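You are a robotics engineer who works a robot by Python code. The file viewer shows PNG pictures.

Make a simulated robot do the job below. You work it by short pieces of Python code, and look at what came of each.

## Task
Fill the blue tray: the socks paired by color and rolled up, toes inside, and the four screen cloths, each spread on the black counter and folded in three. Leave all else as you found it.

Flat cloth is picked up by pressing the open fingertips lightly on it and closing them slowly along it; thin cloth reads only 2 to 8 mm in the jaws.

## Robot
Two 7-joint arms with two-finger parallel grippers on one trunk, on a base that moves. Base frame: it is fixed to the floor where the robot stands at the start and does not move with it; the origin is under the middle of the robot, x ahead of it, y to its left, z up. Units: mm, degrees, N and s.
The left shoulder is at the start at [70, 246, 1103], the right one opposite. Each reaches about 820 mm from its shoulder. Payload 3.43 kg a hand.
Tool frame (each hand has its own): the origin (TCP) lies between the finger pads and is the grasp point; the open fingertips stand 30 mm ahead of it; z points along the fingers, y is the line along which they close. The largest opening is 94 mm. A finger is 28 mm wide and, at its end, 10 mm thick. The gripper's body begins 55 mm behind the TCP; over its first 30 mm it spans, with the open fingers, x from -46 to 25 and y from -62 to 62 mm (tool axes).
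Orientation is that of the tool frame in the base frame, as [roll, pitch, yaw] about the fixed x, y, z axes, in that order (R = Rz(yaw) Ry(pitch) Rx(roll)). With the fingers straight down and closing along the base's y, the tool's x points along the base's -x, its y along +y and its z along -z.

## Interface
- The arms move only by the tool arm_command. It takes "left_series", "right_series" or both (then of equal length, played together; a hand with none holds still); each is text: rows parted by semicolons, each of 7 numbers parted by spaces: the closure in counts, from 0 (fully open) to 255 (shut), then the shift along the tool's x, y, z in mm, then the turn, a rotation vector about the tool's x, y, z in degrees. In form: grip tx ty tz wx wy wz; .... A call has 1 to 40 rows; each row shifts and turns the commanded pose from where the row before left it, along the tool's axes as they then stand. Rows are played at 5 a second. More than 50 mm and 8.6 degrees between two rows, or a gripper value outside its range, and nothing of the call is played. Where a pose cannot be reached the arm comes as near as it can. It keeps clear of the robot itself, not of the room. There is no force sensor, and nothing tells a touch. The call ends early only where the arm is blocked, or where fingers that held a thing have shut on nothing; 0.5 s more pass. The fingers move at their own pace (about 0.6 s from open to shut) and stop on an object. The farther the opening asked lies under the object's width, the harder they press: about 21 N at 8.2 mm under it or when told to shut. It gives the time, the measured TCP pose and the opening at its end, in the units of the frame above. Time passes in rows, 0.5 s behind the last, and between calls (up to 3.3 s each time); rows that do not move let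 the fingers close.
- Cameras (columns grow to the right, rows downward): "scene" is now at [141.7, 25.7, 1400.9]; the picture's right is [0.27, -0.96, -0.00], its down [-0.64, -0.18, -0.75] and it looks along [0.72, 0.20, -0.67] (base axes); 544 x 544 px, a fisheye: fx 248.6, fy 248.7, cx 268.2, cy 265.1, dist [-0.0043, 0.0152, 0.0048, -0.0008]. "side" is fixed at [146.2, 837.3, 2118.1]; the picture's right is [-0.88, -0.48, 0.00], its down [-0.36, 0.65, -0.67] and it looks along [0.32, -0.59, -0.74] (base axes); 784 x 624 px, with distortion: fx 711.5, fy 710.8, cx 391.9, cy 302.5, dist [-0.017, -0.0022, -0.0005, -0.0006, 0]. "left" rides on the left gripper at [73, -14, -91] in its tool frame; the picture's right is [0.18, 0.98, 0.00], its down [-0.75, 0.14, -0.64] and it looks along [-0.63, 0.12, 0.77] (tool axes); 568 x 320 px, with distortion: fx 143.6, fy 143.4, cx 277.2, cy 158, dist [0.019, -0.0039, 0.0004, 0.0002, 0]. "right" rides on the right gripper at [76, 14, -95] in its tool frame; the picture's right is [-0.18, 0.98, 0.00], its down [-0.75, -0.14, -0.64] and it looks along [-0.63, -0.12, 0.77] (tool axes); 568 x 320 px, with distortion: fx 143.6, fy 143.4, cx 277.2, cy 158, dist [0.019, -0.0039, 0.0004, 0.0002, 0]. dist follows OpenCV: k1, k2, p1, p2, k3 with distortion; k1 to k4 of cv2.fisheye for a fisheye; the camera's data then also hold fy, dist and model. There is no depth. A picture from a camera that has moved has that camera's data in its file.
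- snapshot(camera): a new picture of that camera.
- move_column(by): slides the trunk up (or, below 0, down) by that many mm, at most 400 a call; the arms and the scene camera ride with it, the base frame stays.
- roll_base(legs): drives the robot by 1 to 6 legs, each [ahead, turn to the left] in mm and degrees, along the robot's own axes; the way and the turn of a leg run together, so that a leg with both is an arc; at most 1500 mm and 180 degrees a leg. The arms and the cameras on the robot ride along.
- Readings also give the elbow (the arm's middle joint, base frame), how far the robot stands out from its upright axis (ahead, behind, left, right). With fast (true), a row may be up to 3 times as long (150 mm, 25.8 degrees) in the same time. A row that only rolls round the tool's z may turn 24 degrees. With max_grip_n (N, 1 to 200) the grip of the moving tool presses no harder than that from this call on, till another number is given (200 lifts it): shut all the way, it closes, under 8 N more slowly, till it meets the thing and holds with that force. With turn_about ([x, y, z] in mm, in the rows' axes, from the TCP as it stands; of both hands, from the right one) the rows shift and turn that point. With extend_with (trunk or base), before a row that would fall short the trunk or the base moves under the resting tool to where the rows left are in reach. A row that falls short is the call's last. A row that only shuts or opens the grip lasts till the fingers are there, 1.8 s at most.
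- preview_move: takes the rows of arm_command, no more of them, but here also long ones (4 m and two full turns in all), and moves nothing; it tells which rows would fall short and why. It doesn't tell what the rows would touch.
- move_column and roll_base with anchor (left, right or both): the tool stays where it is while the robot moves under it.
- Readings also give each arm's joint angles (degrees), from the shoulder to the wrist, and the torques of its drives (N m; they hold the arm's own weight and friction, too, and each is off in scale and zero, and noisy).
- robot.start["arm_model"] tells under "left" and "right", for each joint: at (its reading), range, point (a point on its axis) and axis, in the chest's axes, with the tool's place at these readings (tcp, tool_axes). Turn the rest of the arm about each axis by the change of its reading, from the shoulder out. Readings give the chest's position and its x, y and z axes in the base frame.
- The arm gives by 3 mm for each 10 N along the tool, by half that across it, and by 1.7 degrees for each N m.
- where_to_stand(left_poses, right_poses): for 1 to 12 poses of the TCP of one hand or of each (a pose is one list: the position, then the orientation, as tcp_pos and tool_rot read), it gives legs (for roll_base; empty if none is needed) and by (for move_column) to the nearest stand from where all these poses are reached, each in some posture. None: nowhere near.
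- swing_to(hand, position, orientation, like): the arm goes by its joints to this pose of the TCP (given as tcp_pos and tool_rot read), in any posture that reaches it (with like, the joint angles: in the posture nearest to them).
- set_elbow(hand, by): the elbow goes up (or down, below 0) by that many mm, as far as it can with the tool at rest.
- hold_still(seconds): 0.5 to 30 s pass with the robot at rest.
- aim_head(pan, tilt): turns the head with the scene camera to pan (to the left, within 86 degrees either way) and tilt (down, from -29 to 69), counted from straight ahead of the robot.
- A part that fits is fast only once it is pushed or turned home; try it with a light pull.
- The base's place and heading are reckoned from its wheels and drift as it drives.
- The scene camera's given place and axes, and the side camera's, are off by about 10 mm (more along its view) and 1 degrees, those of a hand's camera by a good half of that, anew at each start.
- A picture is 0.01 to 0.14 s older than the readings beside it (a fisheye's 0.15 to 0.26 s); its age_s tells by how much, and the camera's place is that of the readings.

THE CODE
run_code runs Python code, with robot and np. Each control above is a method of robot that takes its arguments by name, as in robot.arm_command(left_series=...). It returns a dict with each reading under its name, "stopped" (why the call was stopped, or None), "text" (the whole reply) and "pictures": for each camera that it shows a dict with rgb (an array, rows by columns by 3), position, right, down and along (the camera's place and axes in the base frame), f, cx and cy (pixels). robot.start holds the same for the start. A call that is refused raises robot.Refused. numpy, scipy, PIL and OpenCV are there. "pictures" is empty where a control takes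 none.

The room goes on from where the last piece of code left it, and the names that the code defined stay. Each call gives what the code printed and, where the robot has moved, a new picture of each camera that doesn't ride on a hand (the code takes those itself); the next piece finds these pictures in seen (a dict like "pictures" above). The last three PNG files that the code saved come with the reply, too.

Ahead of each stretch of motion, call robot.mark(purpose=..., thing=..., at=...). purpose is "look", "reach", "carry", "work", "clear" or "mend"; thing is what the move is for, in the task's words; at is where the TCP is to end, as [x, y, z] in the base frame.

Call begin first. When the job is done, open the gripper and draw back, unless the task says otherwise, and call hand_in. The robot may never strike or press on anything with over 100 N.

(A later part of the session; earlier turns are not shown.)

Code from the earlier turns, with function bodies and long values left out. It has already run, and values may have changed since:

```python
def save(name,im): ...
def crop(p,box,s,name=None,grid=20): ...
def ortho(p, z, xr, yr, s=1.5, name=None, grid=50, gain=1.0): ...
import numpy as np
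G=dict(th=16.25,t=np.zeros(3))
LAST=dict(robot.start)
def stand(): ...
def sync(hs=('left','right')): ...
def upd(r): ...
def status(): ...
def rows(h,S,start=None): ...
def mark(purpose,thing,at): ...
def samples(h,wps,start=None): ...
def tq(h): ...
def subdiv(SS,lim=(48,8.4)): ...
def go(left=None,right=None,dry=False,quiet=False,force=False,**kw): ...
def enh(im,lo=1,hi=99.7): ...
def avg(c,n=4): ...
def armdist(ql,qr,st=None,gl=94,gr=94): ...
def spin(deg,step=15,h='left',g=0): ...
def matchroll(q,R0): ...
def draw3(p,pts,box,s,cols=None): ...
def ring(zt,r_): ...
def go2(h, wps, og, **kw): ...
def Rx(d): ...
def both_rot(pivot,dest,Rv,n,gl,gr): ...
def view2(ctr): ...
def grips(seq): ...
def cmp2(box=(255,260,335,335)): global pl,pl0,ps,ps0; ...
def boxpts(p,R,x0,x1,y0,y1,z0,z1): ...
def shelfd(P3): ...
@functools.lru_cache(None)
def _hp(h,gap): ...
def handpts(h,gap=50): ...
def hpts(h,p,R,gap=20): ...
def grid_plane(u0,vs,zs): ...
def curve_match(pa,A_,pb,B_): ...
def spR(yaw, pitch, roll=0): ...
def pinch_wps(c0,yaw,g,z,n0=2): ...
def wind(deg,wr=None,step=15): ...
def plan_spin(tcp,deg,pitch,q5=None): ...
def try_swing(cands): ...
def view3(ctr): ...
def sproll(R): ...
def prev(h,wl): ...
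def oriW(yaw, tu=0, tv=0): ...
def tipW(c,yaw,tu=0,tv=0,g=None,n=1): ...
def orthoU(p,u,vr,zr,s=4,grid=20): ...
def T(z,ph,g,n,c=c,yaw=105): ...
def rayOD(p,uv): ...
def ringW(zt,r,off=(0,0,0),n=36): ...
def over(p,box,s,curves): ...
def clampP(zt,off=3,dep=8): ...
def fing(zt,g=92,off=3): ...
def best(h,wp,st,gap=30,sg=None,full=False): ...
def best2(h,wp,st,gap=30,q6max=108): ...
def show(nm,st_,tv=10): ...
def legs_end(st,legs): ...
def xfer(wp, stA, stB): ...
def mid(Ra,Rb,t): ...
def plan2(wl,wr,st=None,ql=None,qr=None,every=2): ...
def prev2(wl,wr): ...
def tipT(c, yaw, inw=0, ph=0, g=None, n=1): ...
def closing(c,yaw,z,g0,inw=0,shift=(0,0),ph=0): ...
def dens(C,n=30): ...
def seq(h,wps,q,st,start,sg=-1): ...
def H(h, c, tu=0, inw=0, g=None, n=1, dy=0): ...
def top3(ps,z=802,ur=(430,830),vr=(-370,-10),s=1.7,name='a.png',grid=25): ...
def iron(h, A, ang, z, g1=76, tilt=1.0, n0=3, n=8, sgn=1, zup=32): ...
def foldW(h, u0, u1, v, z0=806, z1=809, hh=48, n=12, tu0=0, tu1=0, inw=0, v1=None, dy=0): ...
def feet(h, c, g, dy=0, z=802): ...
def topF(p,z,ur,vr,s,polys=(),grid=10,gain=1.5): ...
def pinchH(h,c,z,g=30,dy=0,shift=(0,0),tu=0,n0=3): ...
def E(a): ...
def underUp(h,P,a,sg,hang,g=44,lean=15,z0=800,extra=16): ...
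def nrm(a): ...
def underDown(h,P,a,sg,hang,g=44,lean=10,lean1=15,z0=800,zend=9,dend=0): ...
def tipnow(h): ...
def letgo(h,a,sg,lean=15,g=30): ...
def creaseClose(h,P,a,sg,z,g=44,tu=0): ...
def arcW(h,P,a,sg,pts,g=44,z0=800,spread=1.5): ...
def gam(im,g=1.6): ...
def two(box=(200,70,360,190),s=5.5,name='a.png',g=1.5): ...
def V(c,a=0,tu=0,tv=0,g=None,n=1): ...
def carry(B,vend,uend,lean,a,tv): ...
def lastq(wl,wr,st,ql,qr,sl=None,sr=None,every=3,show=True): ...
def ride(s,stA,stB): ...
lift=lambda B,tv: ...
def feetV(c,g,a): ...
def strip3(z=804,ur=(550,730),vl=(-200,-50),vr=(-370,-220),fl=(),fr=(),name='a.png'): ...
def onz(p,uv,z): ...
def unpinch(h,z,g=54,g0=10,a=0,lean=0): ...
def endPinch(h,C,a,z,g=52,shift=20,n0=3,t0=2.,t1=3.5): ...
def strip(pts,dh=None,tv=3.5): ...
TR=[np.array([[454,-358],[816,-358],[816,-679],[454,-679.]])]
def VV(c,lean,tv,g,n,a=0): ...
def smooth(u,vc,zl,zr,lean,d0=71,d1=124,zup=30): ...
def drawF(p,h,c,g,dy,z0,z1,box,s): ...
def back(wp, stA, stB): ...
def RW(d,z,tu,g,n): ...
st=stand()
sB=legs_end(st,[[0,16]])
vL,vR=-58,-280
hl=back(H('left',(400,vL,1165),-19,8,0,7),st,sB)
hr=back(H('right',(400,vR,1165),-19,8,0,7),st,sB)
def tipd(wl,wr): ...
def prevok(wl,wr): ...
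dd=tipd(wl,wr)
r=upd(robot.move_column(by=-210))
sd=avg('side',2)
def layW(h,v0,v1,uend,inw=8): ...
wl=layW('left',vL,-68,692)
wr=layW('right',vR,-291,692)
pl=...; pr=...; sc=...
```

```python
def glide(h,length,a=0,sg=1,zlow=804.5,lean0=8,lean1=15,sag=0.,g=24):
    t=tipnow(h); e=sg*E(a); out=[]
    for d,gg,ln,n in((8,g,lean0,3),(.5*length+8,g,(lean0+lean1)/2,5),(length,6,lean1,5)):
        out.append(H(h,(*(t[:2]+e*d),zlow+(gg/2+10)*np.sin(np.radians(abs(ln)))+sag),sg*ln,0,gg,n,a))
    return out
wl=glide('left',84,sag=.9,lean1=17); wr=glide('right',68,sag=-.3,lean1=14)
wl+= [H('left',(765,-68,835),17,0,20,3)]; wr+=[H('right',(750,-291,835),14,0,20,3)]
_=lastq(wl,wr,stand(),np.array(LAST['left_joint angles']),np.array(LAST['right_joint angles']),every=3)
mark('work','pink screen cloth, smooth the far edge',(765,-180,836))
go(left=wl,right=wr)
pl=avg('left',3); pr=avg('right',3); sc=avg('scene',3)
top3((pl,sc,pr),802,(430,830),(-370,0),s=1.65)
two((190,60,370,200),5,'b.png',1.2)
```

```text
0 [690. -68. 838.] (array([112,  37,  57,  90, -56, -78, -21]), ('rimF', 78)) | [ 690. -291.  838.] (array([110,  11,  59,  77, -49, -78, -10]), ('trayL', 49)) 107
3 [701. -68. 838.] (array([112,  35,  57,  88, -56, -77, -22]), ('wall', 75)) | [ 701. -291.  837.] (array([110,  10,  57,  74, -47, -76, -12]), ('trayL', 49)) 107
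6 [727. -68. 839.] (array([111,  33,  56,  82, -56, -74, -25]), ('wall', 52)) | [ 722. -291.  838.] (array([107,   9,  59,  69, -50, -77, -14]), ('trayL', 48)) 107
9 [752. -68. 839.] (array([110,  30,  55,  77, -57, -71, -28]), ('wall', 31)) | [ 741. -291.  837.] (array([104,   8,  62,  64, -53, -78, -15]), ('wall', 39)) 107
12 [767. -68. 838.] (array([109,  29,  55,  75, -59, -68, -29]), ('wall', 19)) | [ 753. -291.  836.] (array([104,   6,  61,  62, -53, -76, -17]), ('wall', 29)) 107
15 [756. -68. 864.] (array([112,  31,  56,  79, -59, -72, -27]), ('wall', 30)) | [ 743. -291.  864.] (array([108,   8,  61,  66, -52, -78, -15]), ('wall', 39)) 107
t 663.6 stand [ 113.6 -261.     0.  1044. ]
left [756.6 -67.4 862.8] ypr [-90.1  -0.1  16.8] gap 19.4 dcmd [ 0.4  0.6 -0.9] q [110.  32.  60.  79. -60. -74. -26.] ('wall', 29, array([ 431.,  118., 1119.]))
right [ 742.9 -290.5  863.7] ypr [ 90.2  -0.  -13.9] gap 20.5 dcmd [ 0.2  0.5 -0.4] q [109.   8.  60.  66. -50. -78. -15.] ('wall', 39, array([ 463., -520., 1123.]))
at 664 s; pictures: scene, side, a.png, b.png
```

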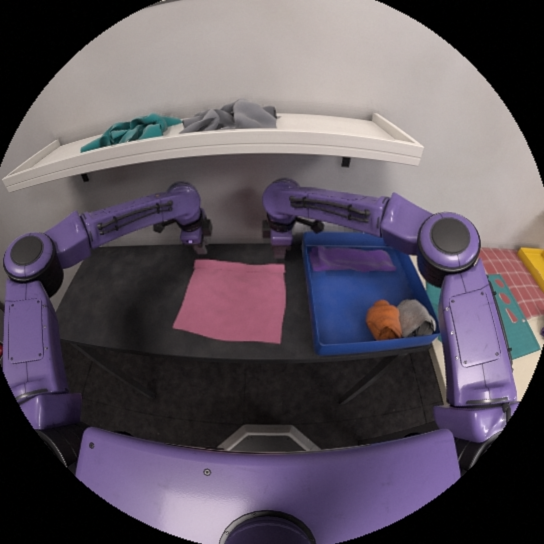

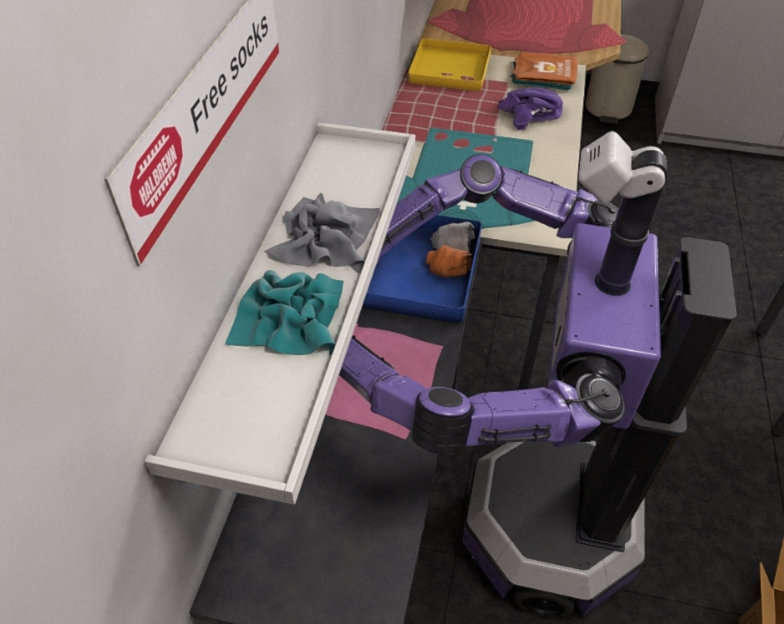

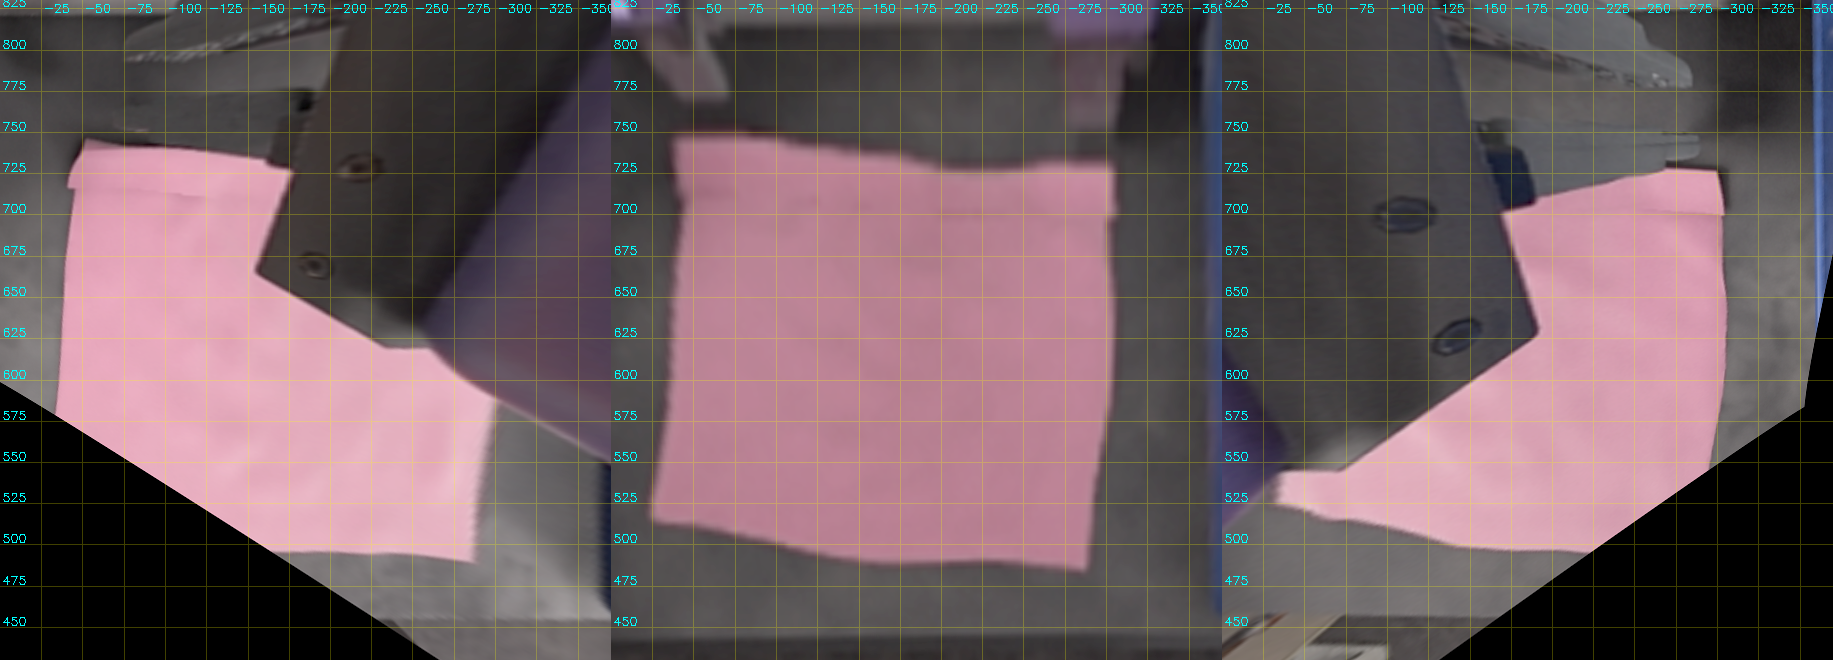

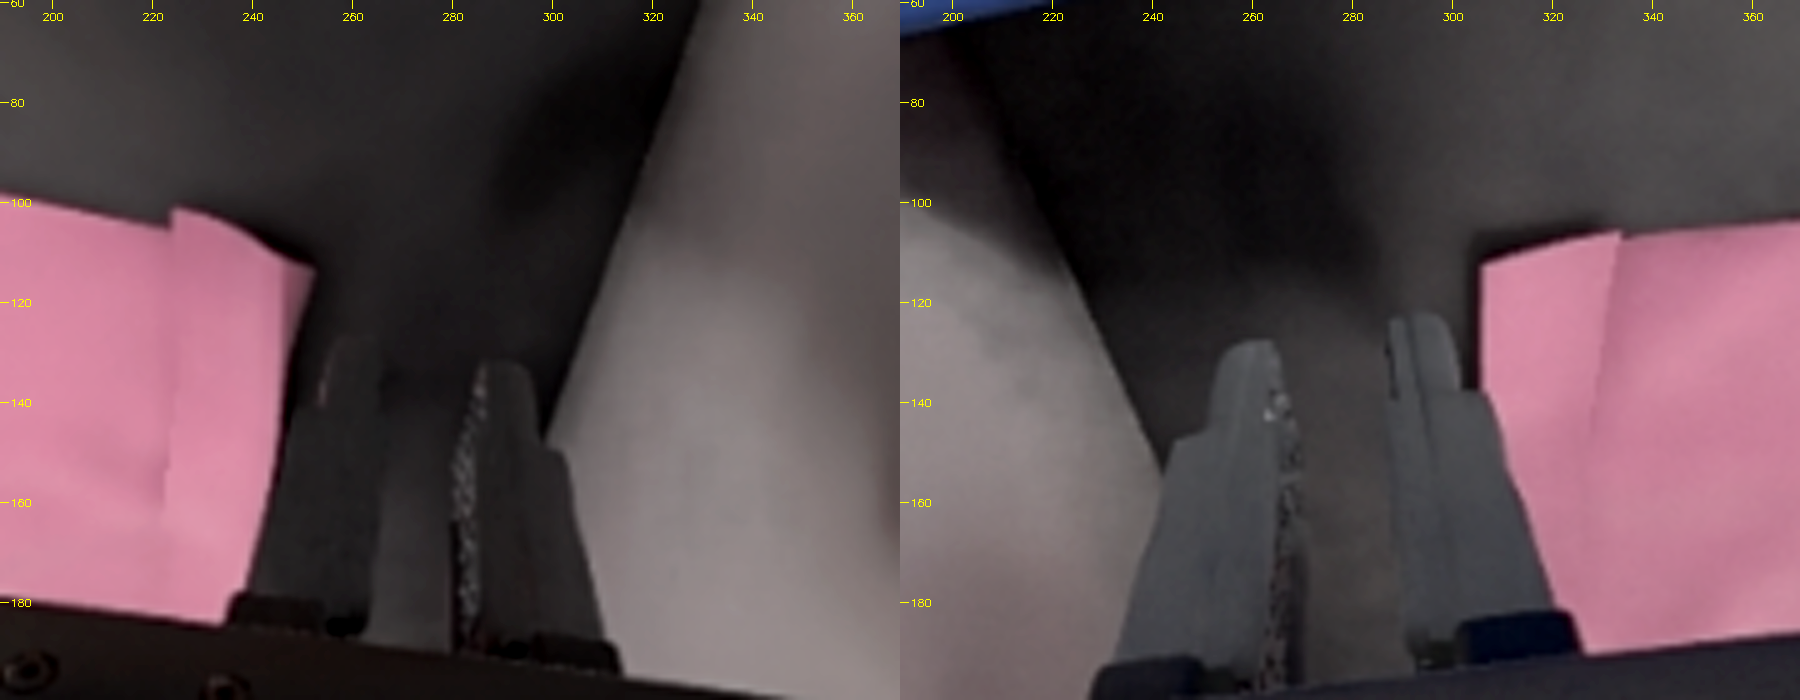

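```python
import inspect
status()
pl=avg('left');pr=avg('right');sc=avg('scene');sd=avg('side')
top3((pl,sc,pr),802,(450,830),(-350,10),1.7)
save('b.png',np.hstack([gam(enh(crop(p,(130,20,430,320),3),.5,99.9),1.3) for p in(pl,pr)]))
save('c.png',enh(crop(sc,(150,130,450,400),4),.5,99.9))
```

```text
t 663.6 stand [ 113.6 -261.     0.  1044. ]
left [756.6 -67.4 862.8] ypr [-90.1  -0.1  16.8] gap 19.4 dcmd [ 0.4  0.6 -0.9] q [110.  32.  60.  79. -60. -74. -26.] ('wall', 29, array([ 431.,  118., 1119.]))
right [ 742.9 -290.5  863.7] ypr [ 90.2  -0.  -13.9] gap 20.5 dcmd [ 0.2  0.5 -0.4] q [109.   8.  60.  66. -50. -78. -15.] ('wall', 39, array([ 463., -520., 1123.]))
at 664 s; pictures: a.png, b.png, c.png
```

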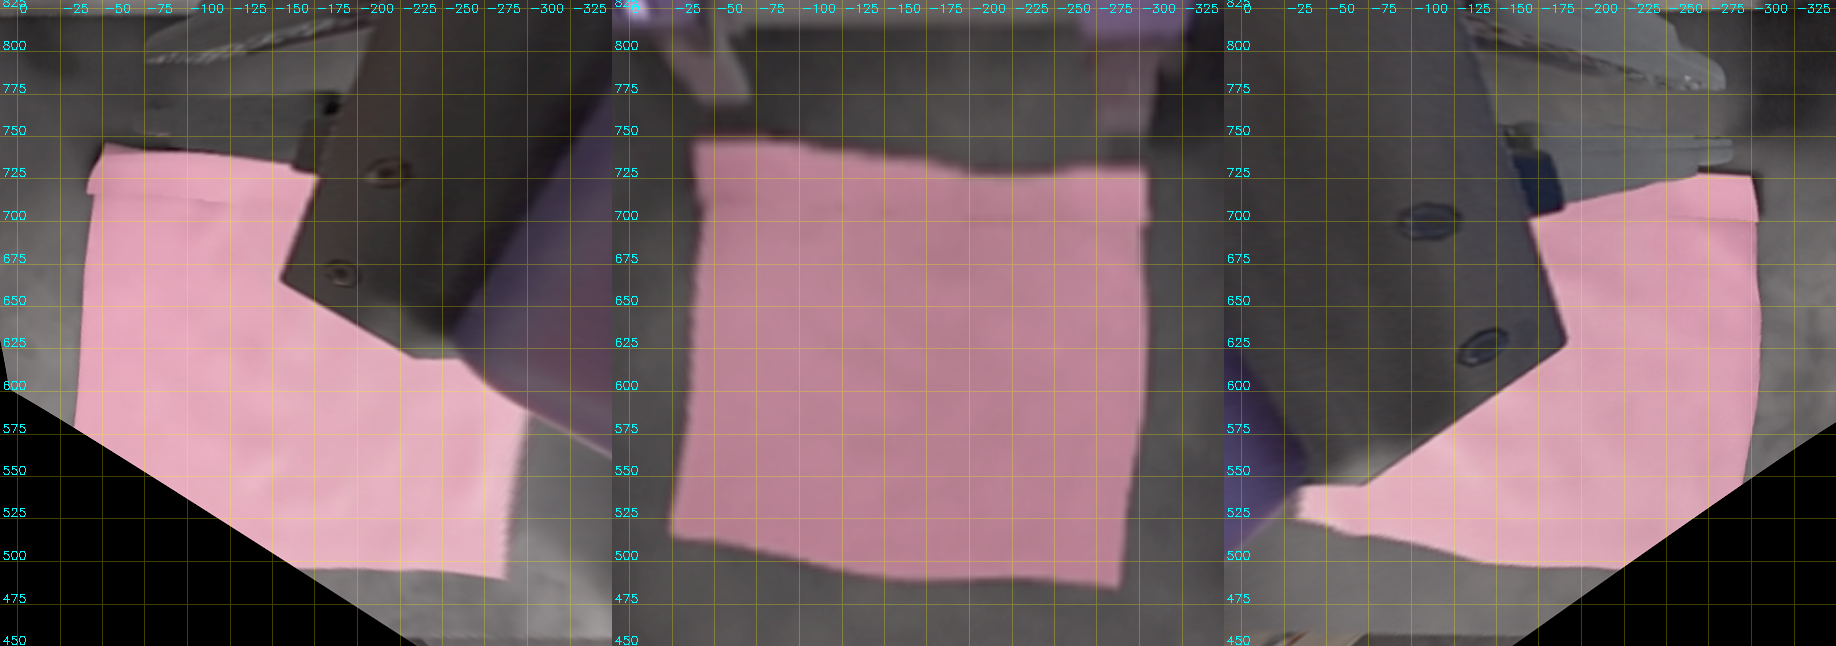

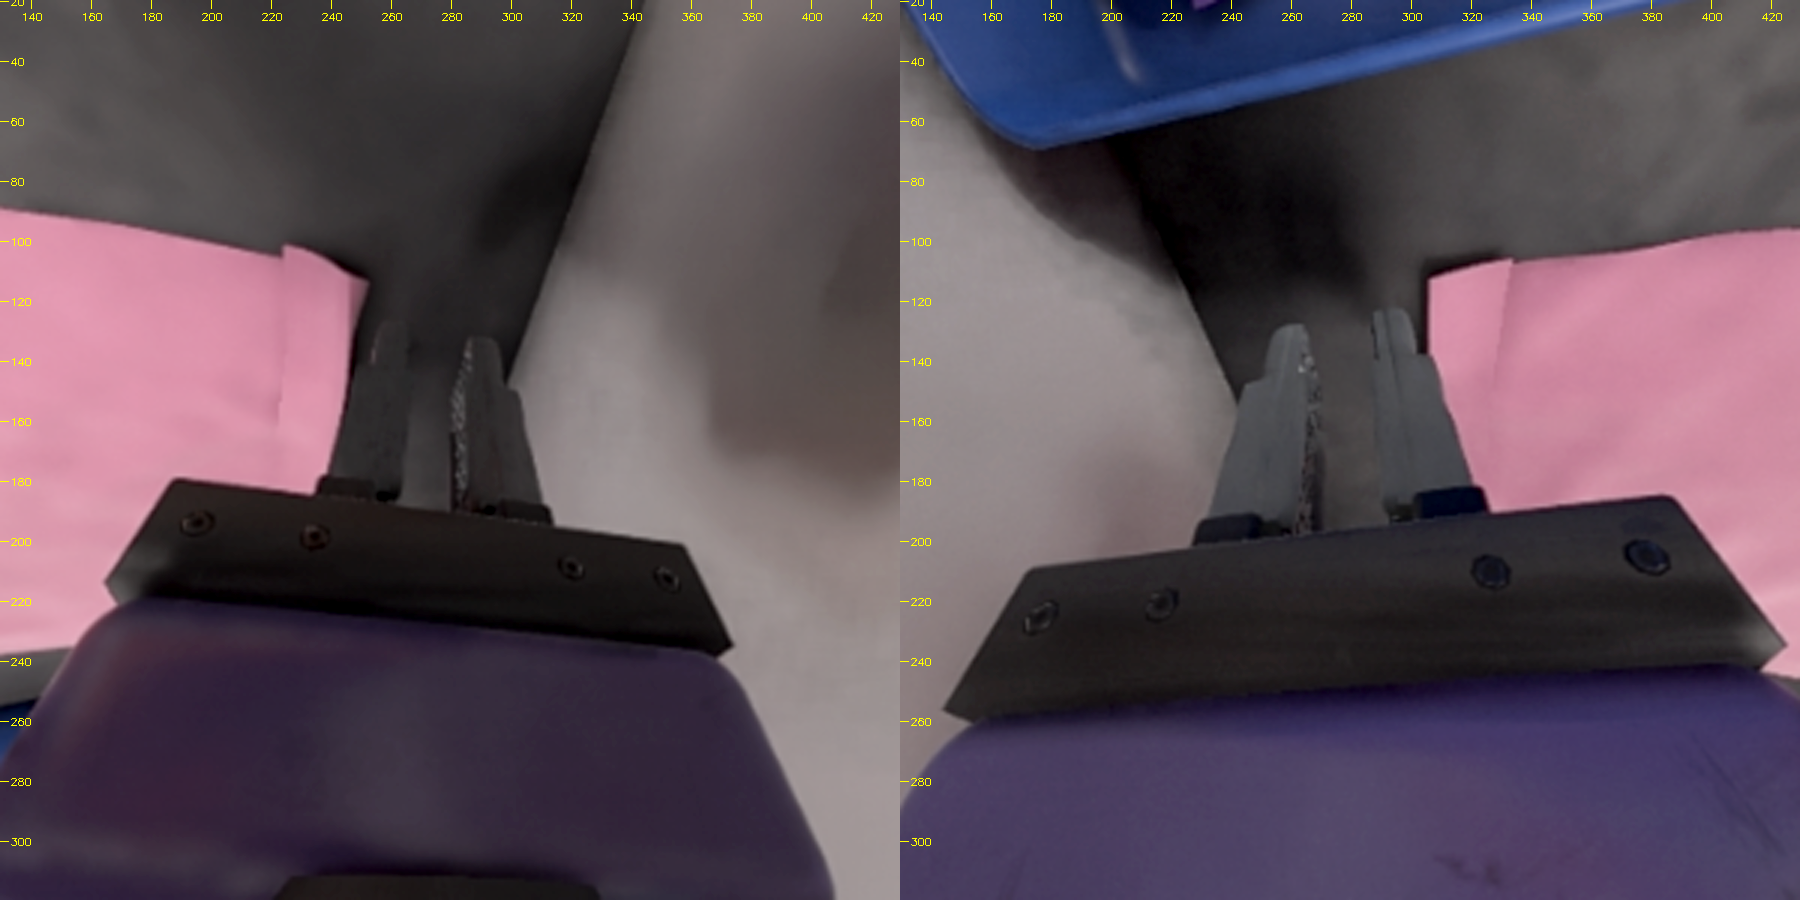

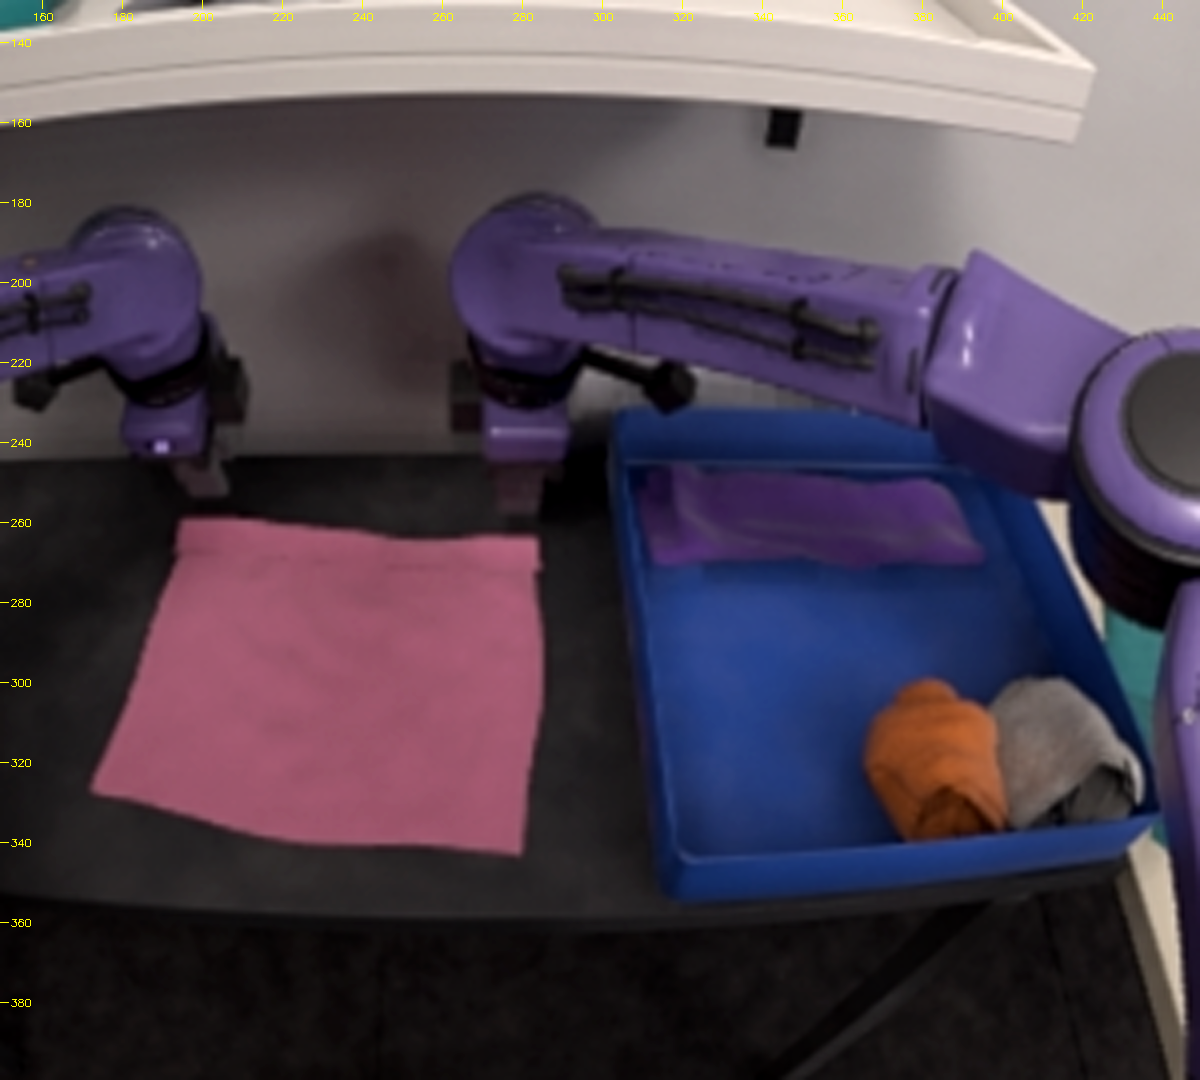

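```python
save('a.png',np.hstack([topF(pl,802,(660,770),(-160,-30),6,gain=1.0),topF(pr,802,(660,770),(-320,-190),6,gain=1.0)]))
save('b.png',np.hstack([enh(crop(pl,(205,85,275,185),9),1,99.9),enh(crop(pr,(285,90,355,190),9),1,99.9)]))
save('c.png',enh(ortho(sc,802,(660,770),(-320,-30),s=5,grid=10),1,99.9))
```

```text
at 664 s; pictures: a.png, b.png, c.png
```

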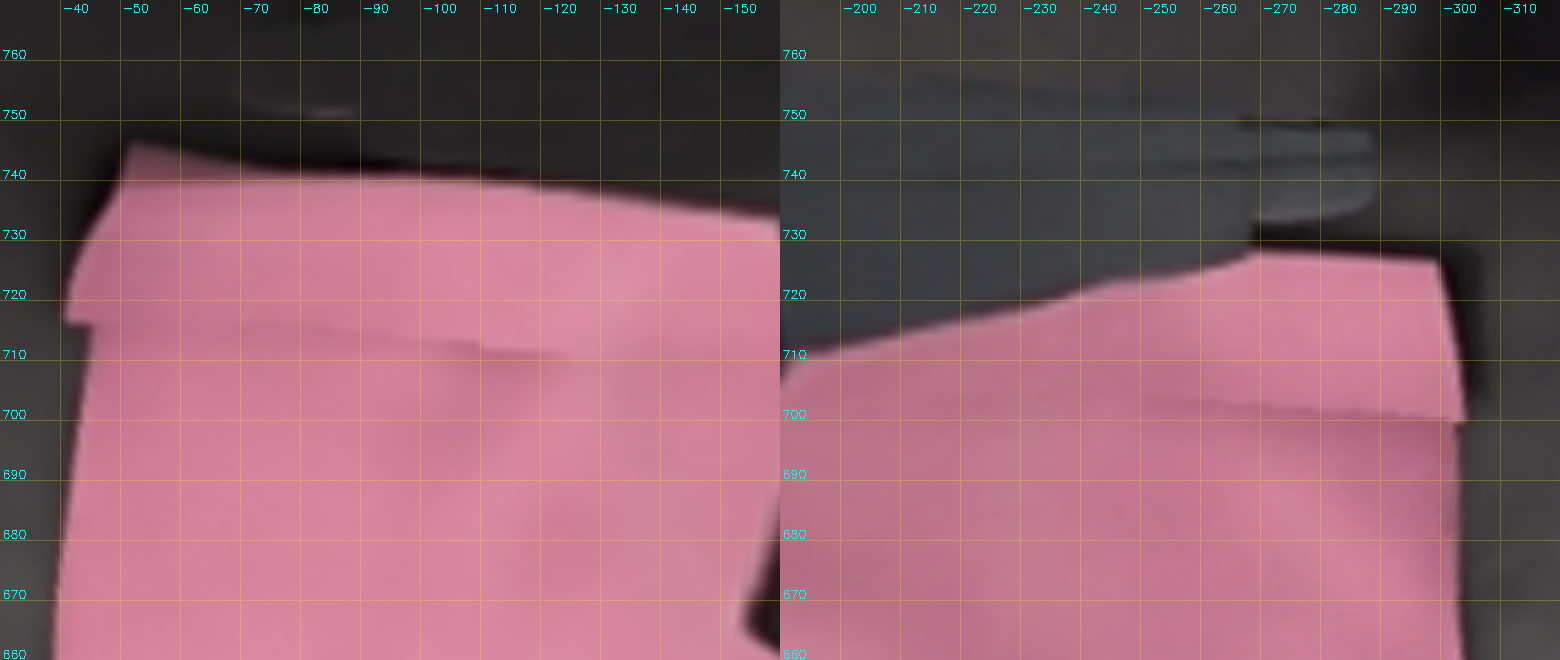

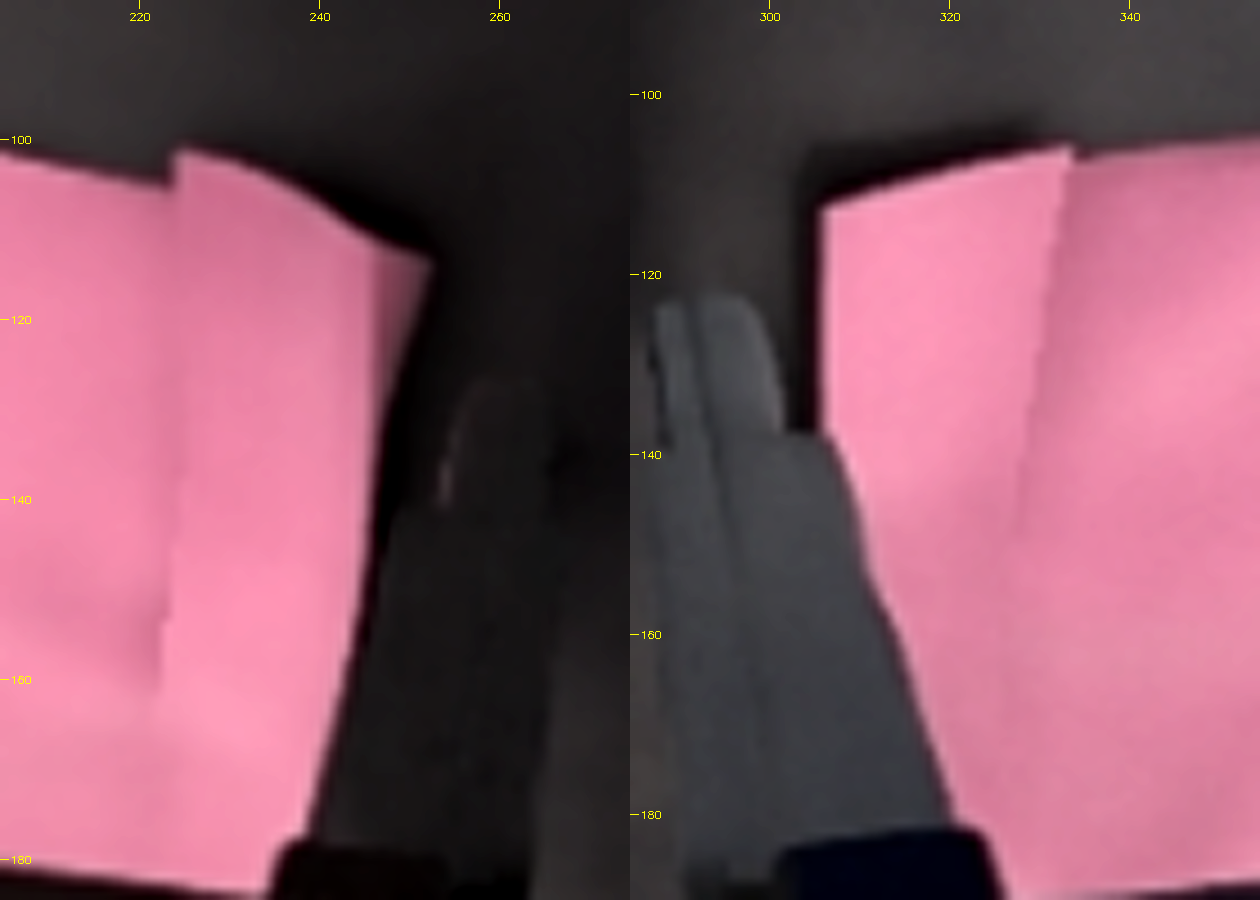

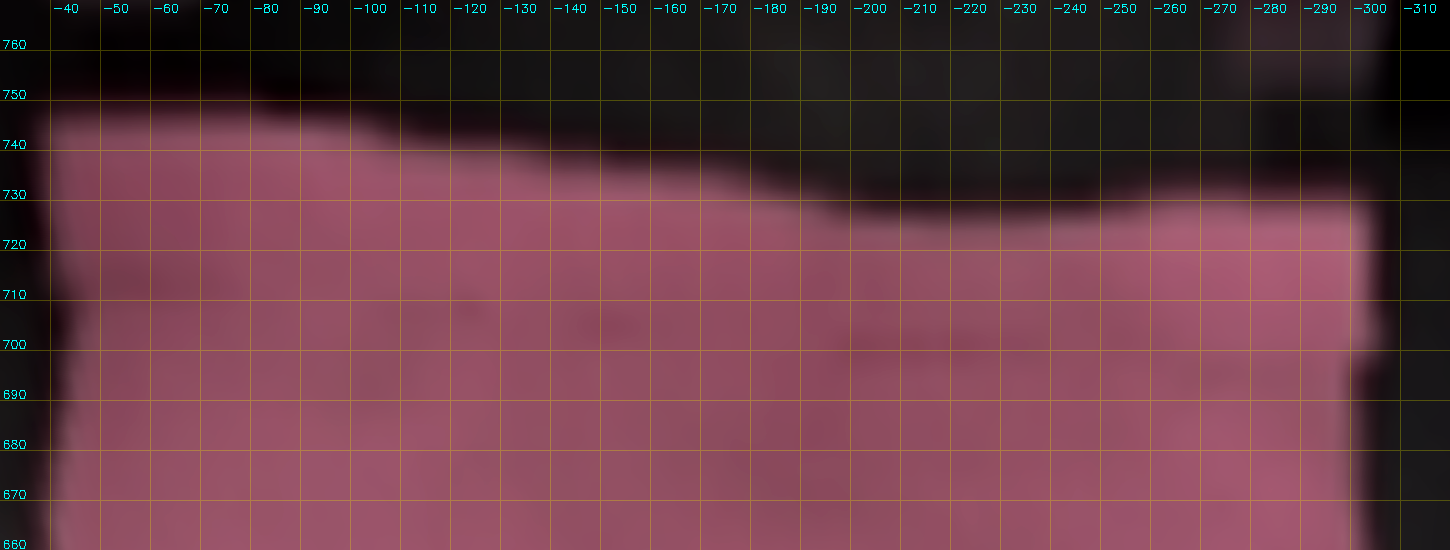

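```python
def tentW(h,N0,a,g,z,n,dz=0.9):
    # near finger's inner face at N0 (stationary), its tip at height z; far finger dz lower
    t=-np.degrees(np.arcsin(dz/(g+10))); c=np.array(N0,float)+E(a)*g/2
    return H(h,(*c,z-dz/2),t,0,g,n,a)
NL,NR=(684,-88),(671,-255); aL,aR=-4,-1; zL,zR=799.7,800.2
def stand_hem(h,N0,a,z):
    return [tentW(h,N0,a,60,z+22,4),tentW(h,N0,a,60,z+2,3),tentW(h,N0,a,60,z,2),tentW(h,N0,a,14,z,9)]
wl,wr=stand_hem('left',NL,aL,zL),stand_hem('right',NR,aR,zR)
print(go(left=wl,right=wr,dry=True)); prevok(wl,wr)
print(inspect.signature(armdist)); 
import builtins
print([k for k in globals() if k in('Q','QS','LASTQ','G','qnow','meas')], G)
```

```text
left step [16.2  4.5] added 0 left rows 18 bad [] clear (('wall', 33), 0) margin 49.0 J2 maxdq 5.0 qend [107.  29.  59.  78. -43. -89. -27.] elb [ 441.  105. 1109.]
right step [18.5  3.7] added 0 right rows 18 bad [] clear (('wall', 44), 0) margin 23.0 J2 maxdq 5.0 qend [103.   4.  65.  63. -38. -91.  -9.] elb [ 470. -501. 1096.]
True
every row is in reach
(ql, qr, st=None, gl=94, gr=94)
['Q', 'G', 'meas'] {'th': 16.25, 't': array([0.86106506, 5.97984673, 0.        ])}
at 664 s; pictures: scene, side
```

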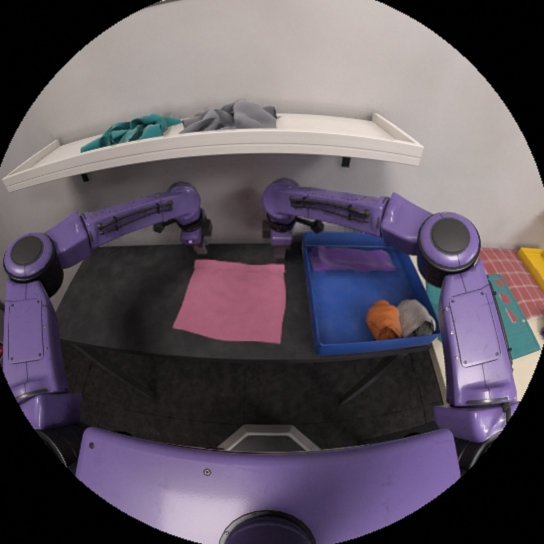

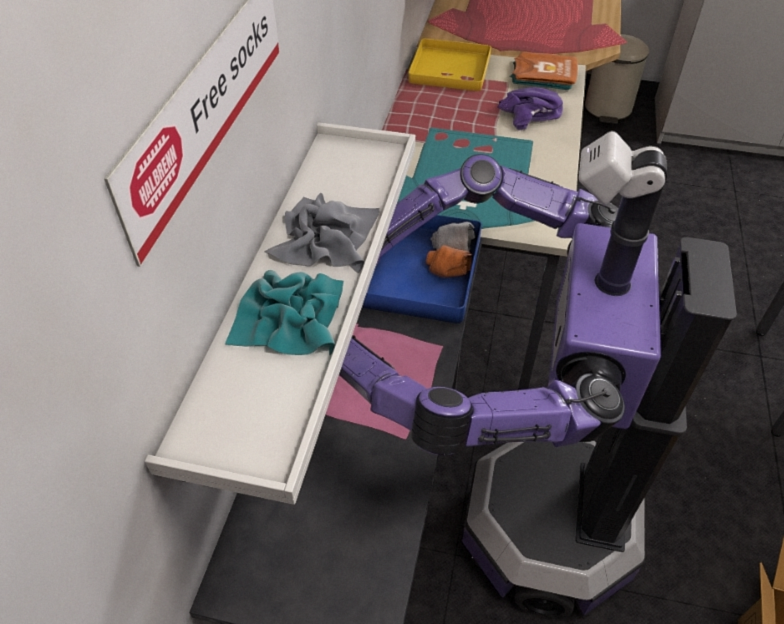

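```python
d=armdist(np.array([107,29,59,78,-43,-89,-27.]),np.array([103,4,65,63,-38,-91,-9.]),stand(),14,14); print(d)
dd=d if np.isscalar(d) else d[0]
assert dd>15
mark('work','pink screen cloth (turn the far hem out)',(690,-170,830))
go(left=wl,right=wr)
pl=avg('left');pr=avg('right');sc=avg('scene')
two((190,60,380,200),4.9,g=1.2)
save('c.png',enh(crop(sc,(160,210,320,360),6),.5,99.9))
```

```text
51
t 667.7 stand [ 113.  -261.1    0.  1045. ]
left [692.3 -88.4 829.9] ypr [-94.1   0.1  -1.9] gap 13.5 dcmd [0.1 0.1 0.7] q [106.  30.  61.  78. -44. -89. -26.] ('wall', 70, array([ 440.,  107., 1106.]))
right [ 679.4 -255.1  830.9] ypr [88.9 -0.   2. ] gap 13.8 dcmd [0.3 0.1 1.2] q [104.   3.  62.  63. -36. -89. -10.] ('trayL', 60, array([ 468., -497., 1103.]))
at 668 s; pictures: scene, side, a.png, c.png
```

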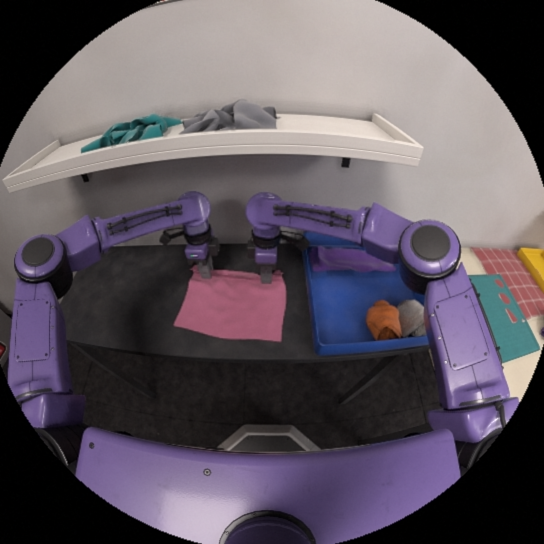

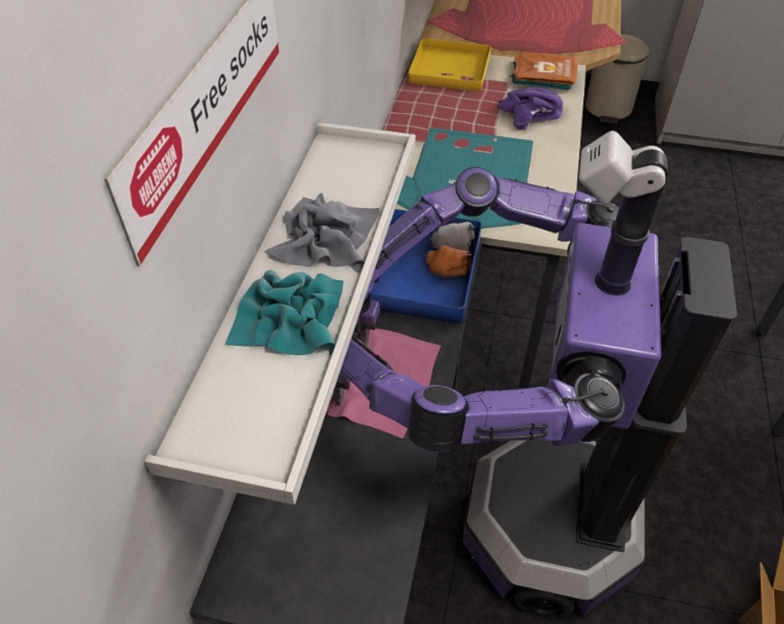

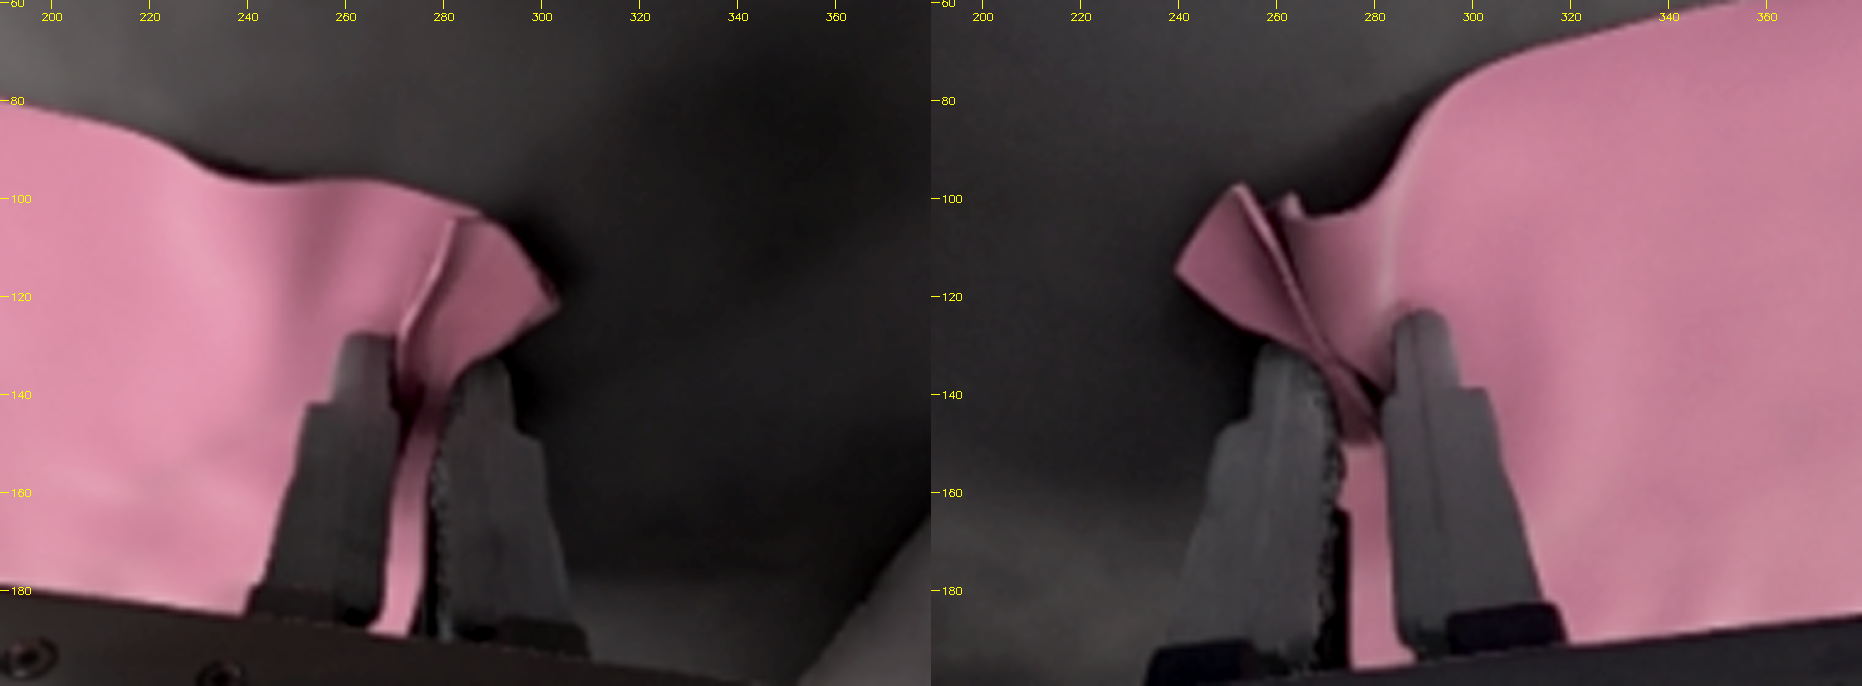

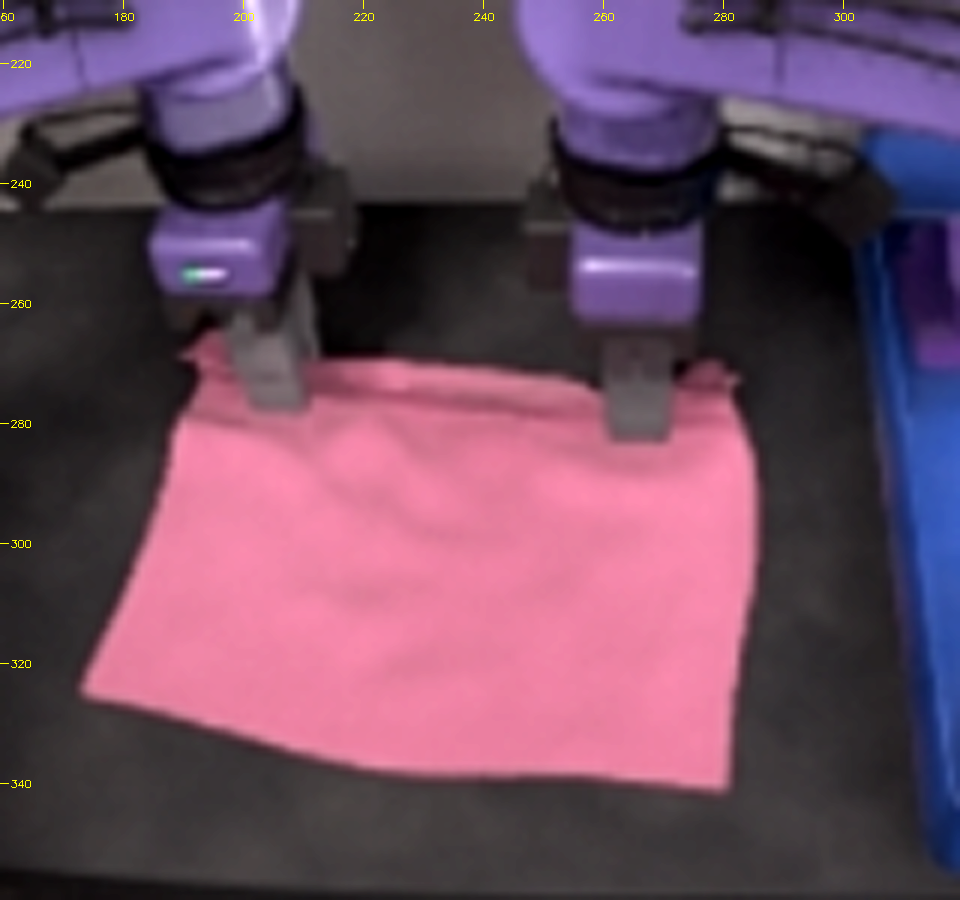

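```python
save('a.png',np.hstack([gam(enh(crop(pl,(245,85,320,165),12),.5,99.9),1.2),gam(enh(crop(pr,(228,85,303,165),12),.5,99.9),1.2)]))
sc=avg('scene',8)
save('c.png',enh(crop(sc,(180,252,295,295),15),.5,99.9))
for z in (801,810,820,828):
    print(z,'L',onz(pl,(303,122),z).round(),onz(pl,(282,104),z).round(),onz(pl,(290,104),z).round(),'R',onz(pr,(239.5,115),z).round(),onz(pr,(252.5,97),z).round(),onz(pr,(263,99),z).round())
```

```text
801 L [718. -61. 801.] [695. -47. 801.] [702. -46. 801.] R [ 707. -285.  801.] [ 692. -297.  801.] [ 684. -293.  801.]
810 L [716. -57. 810.] [694. -44. 810.] [701. -43. 810.] R [ 705. -288.  810.] [ 690. -299.  810.] [ 683. -296.  810.]
820 L [714. -52. 820.] [694. -40. 820.] [700. -39. 820.] R [ 702. -292.  820.] [ 689. -301.  820.] [ 682. -299.  820.]
828 L [712. -49. 828.] [694. -37. 828.] [699. -37. 828.] R [ 699. -294.  828.] [ 687. -304.  828.] [ 681. -301.  828.]
at 668 s; pictures: a.png, c.png
```

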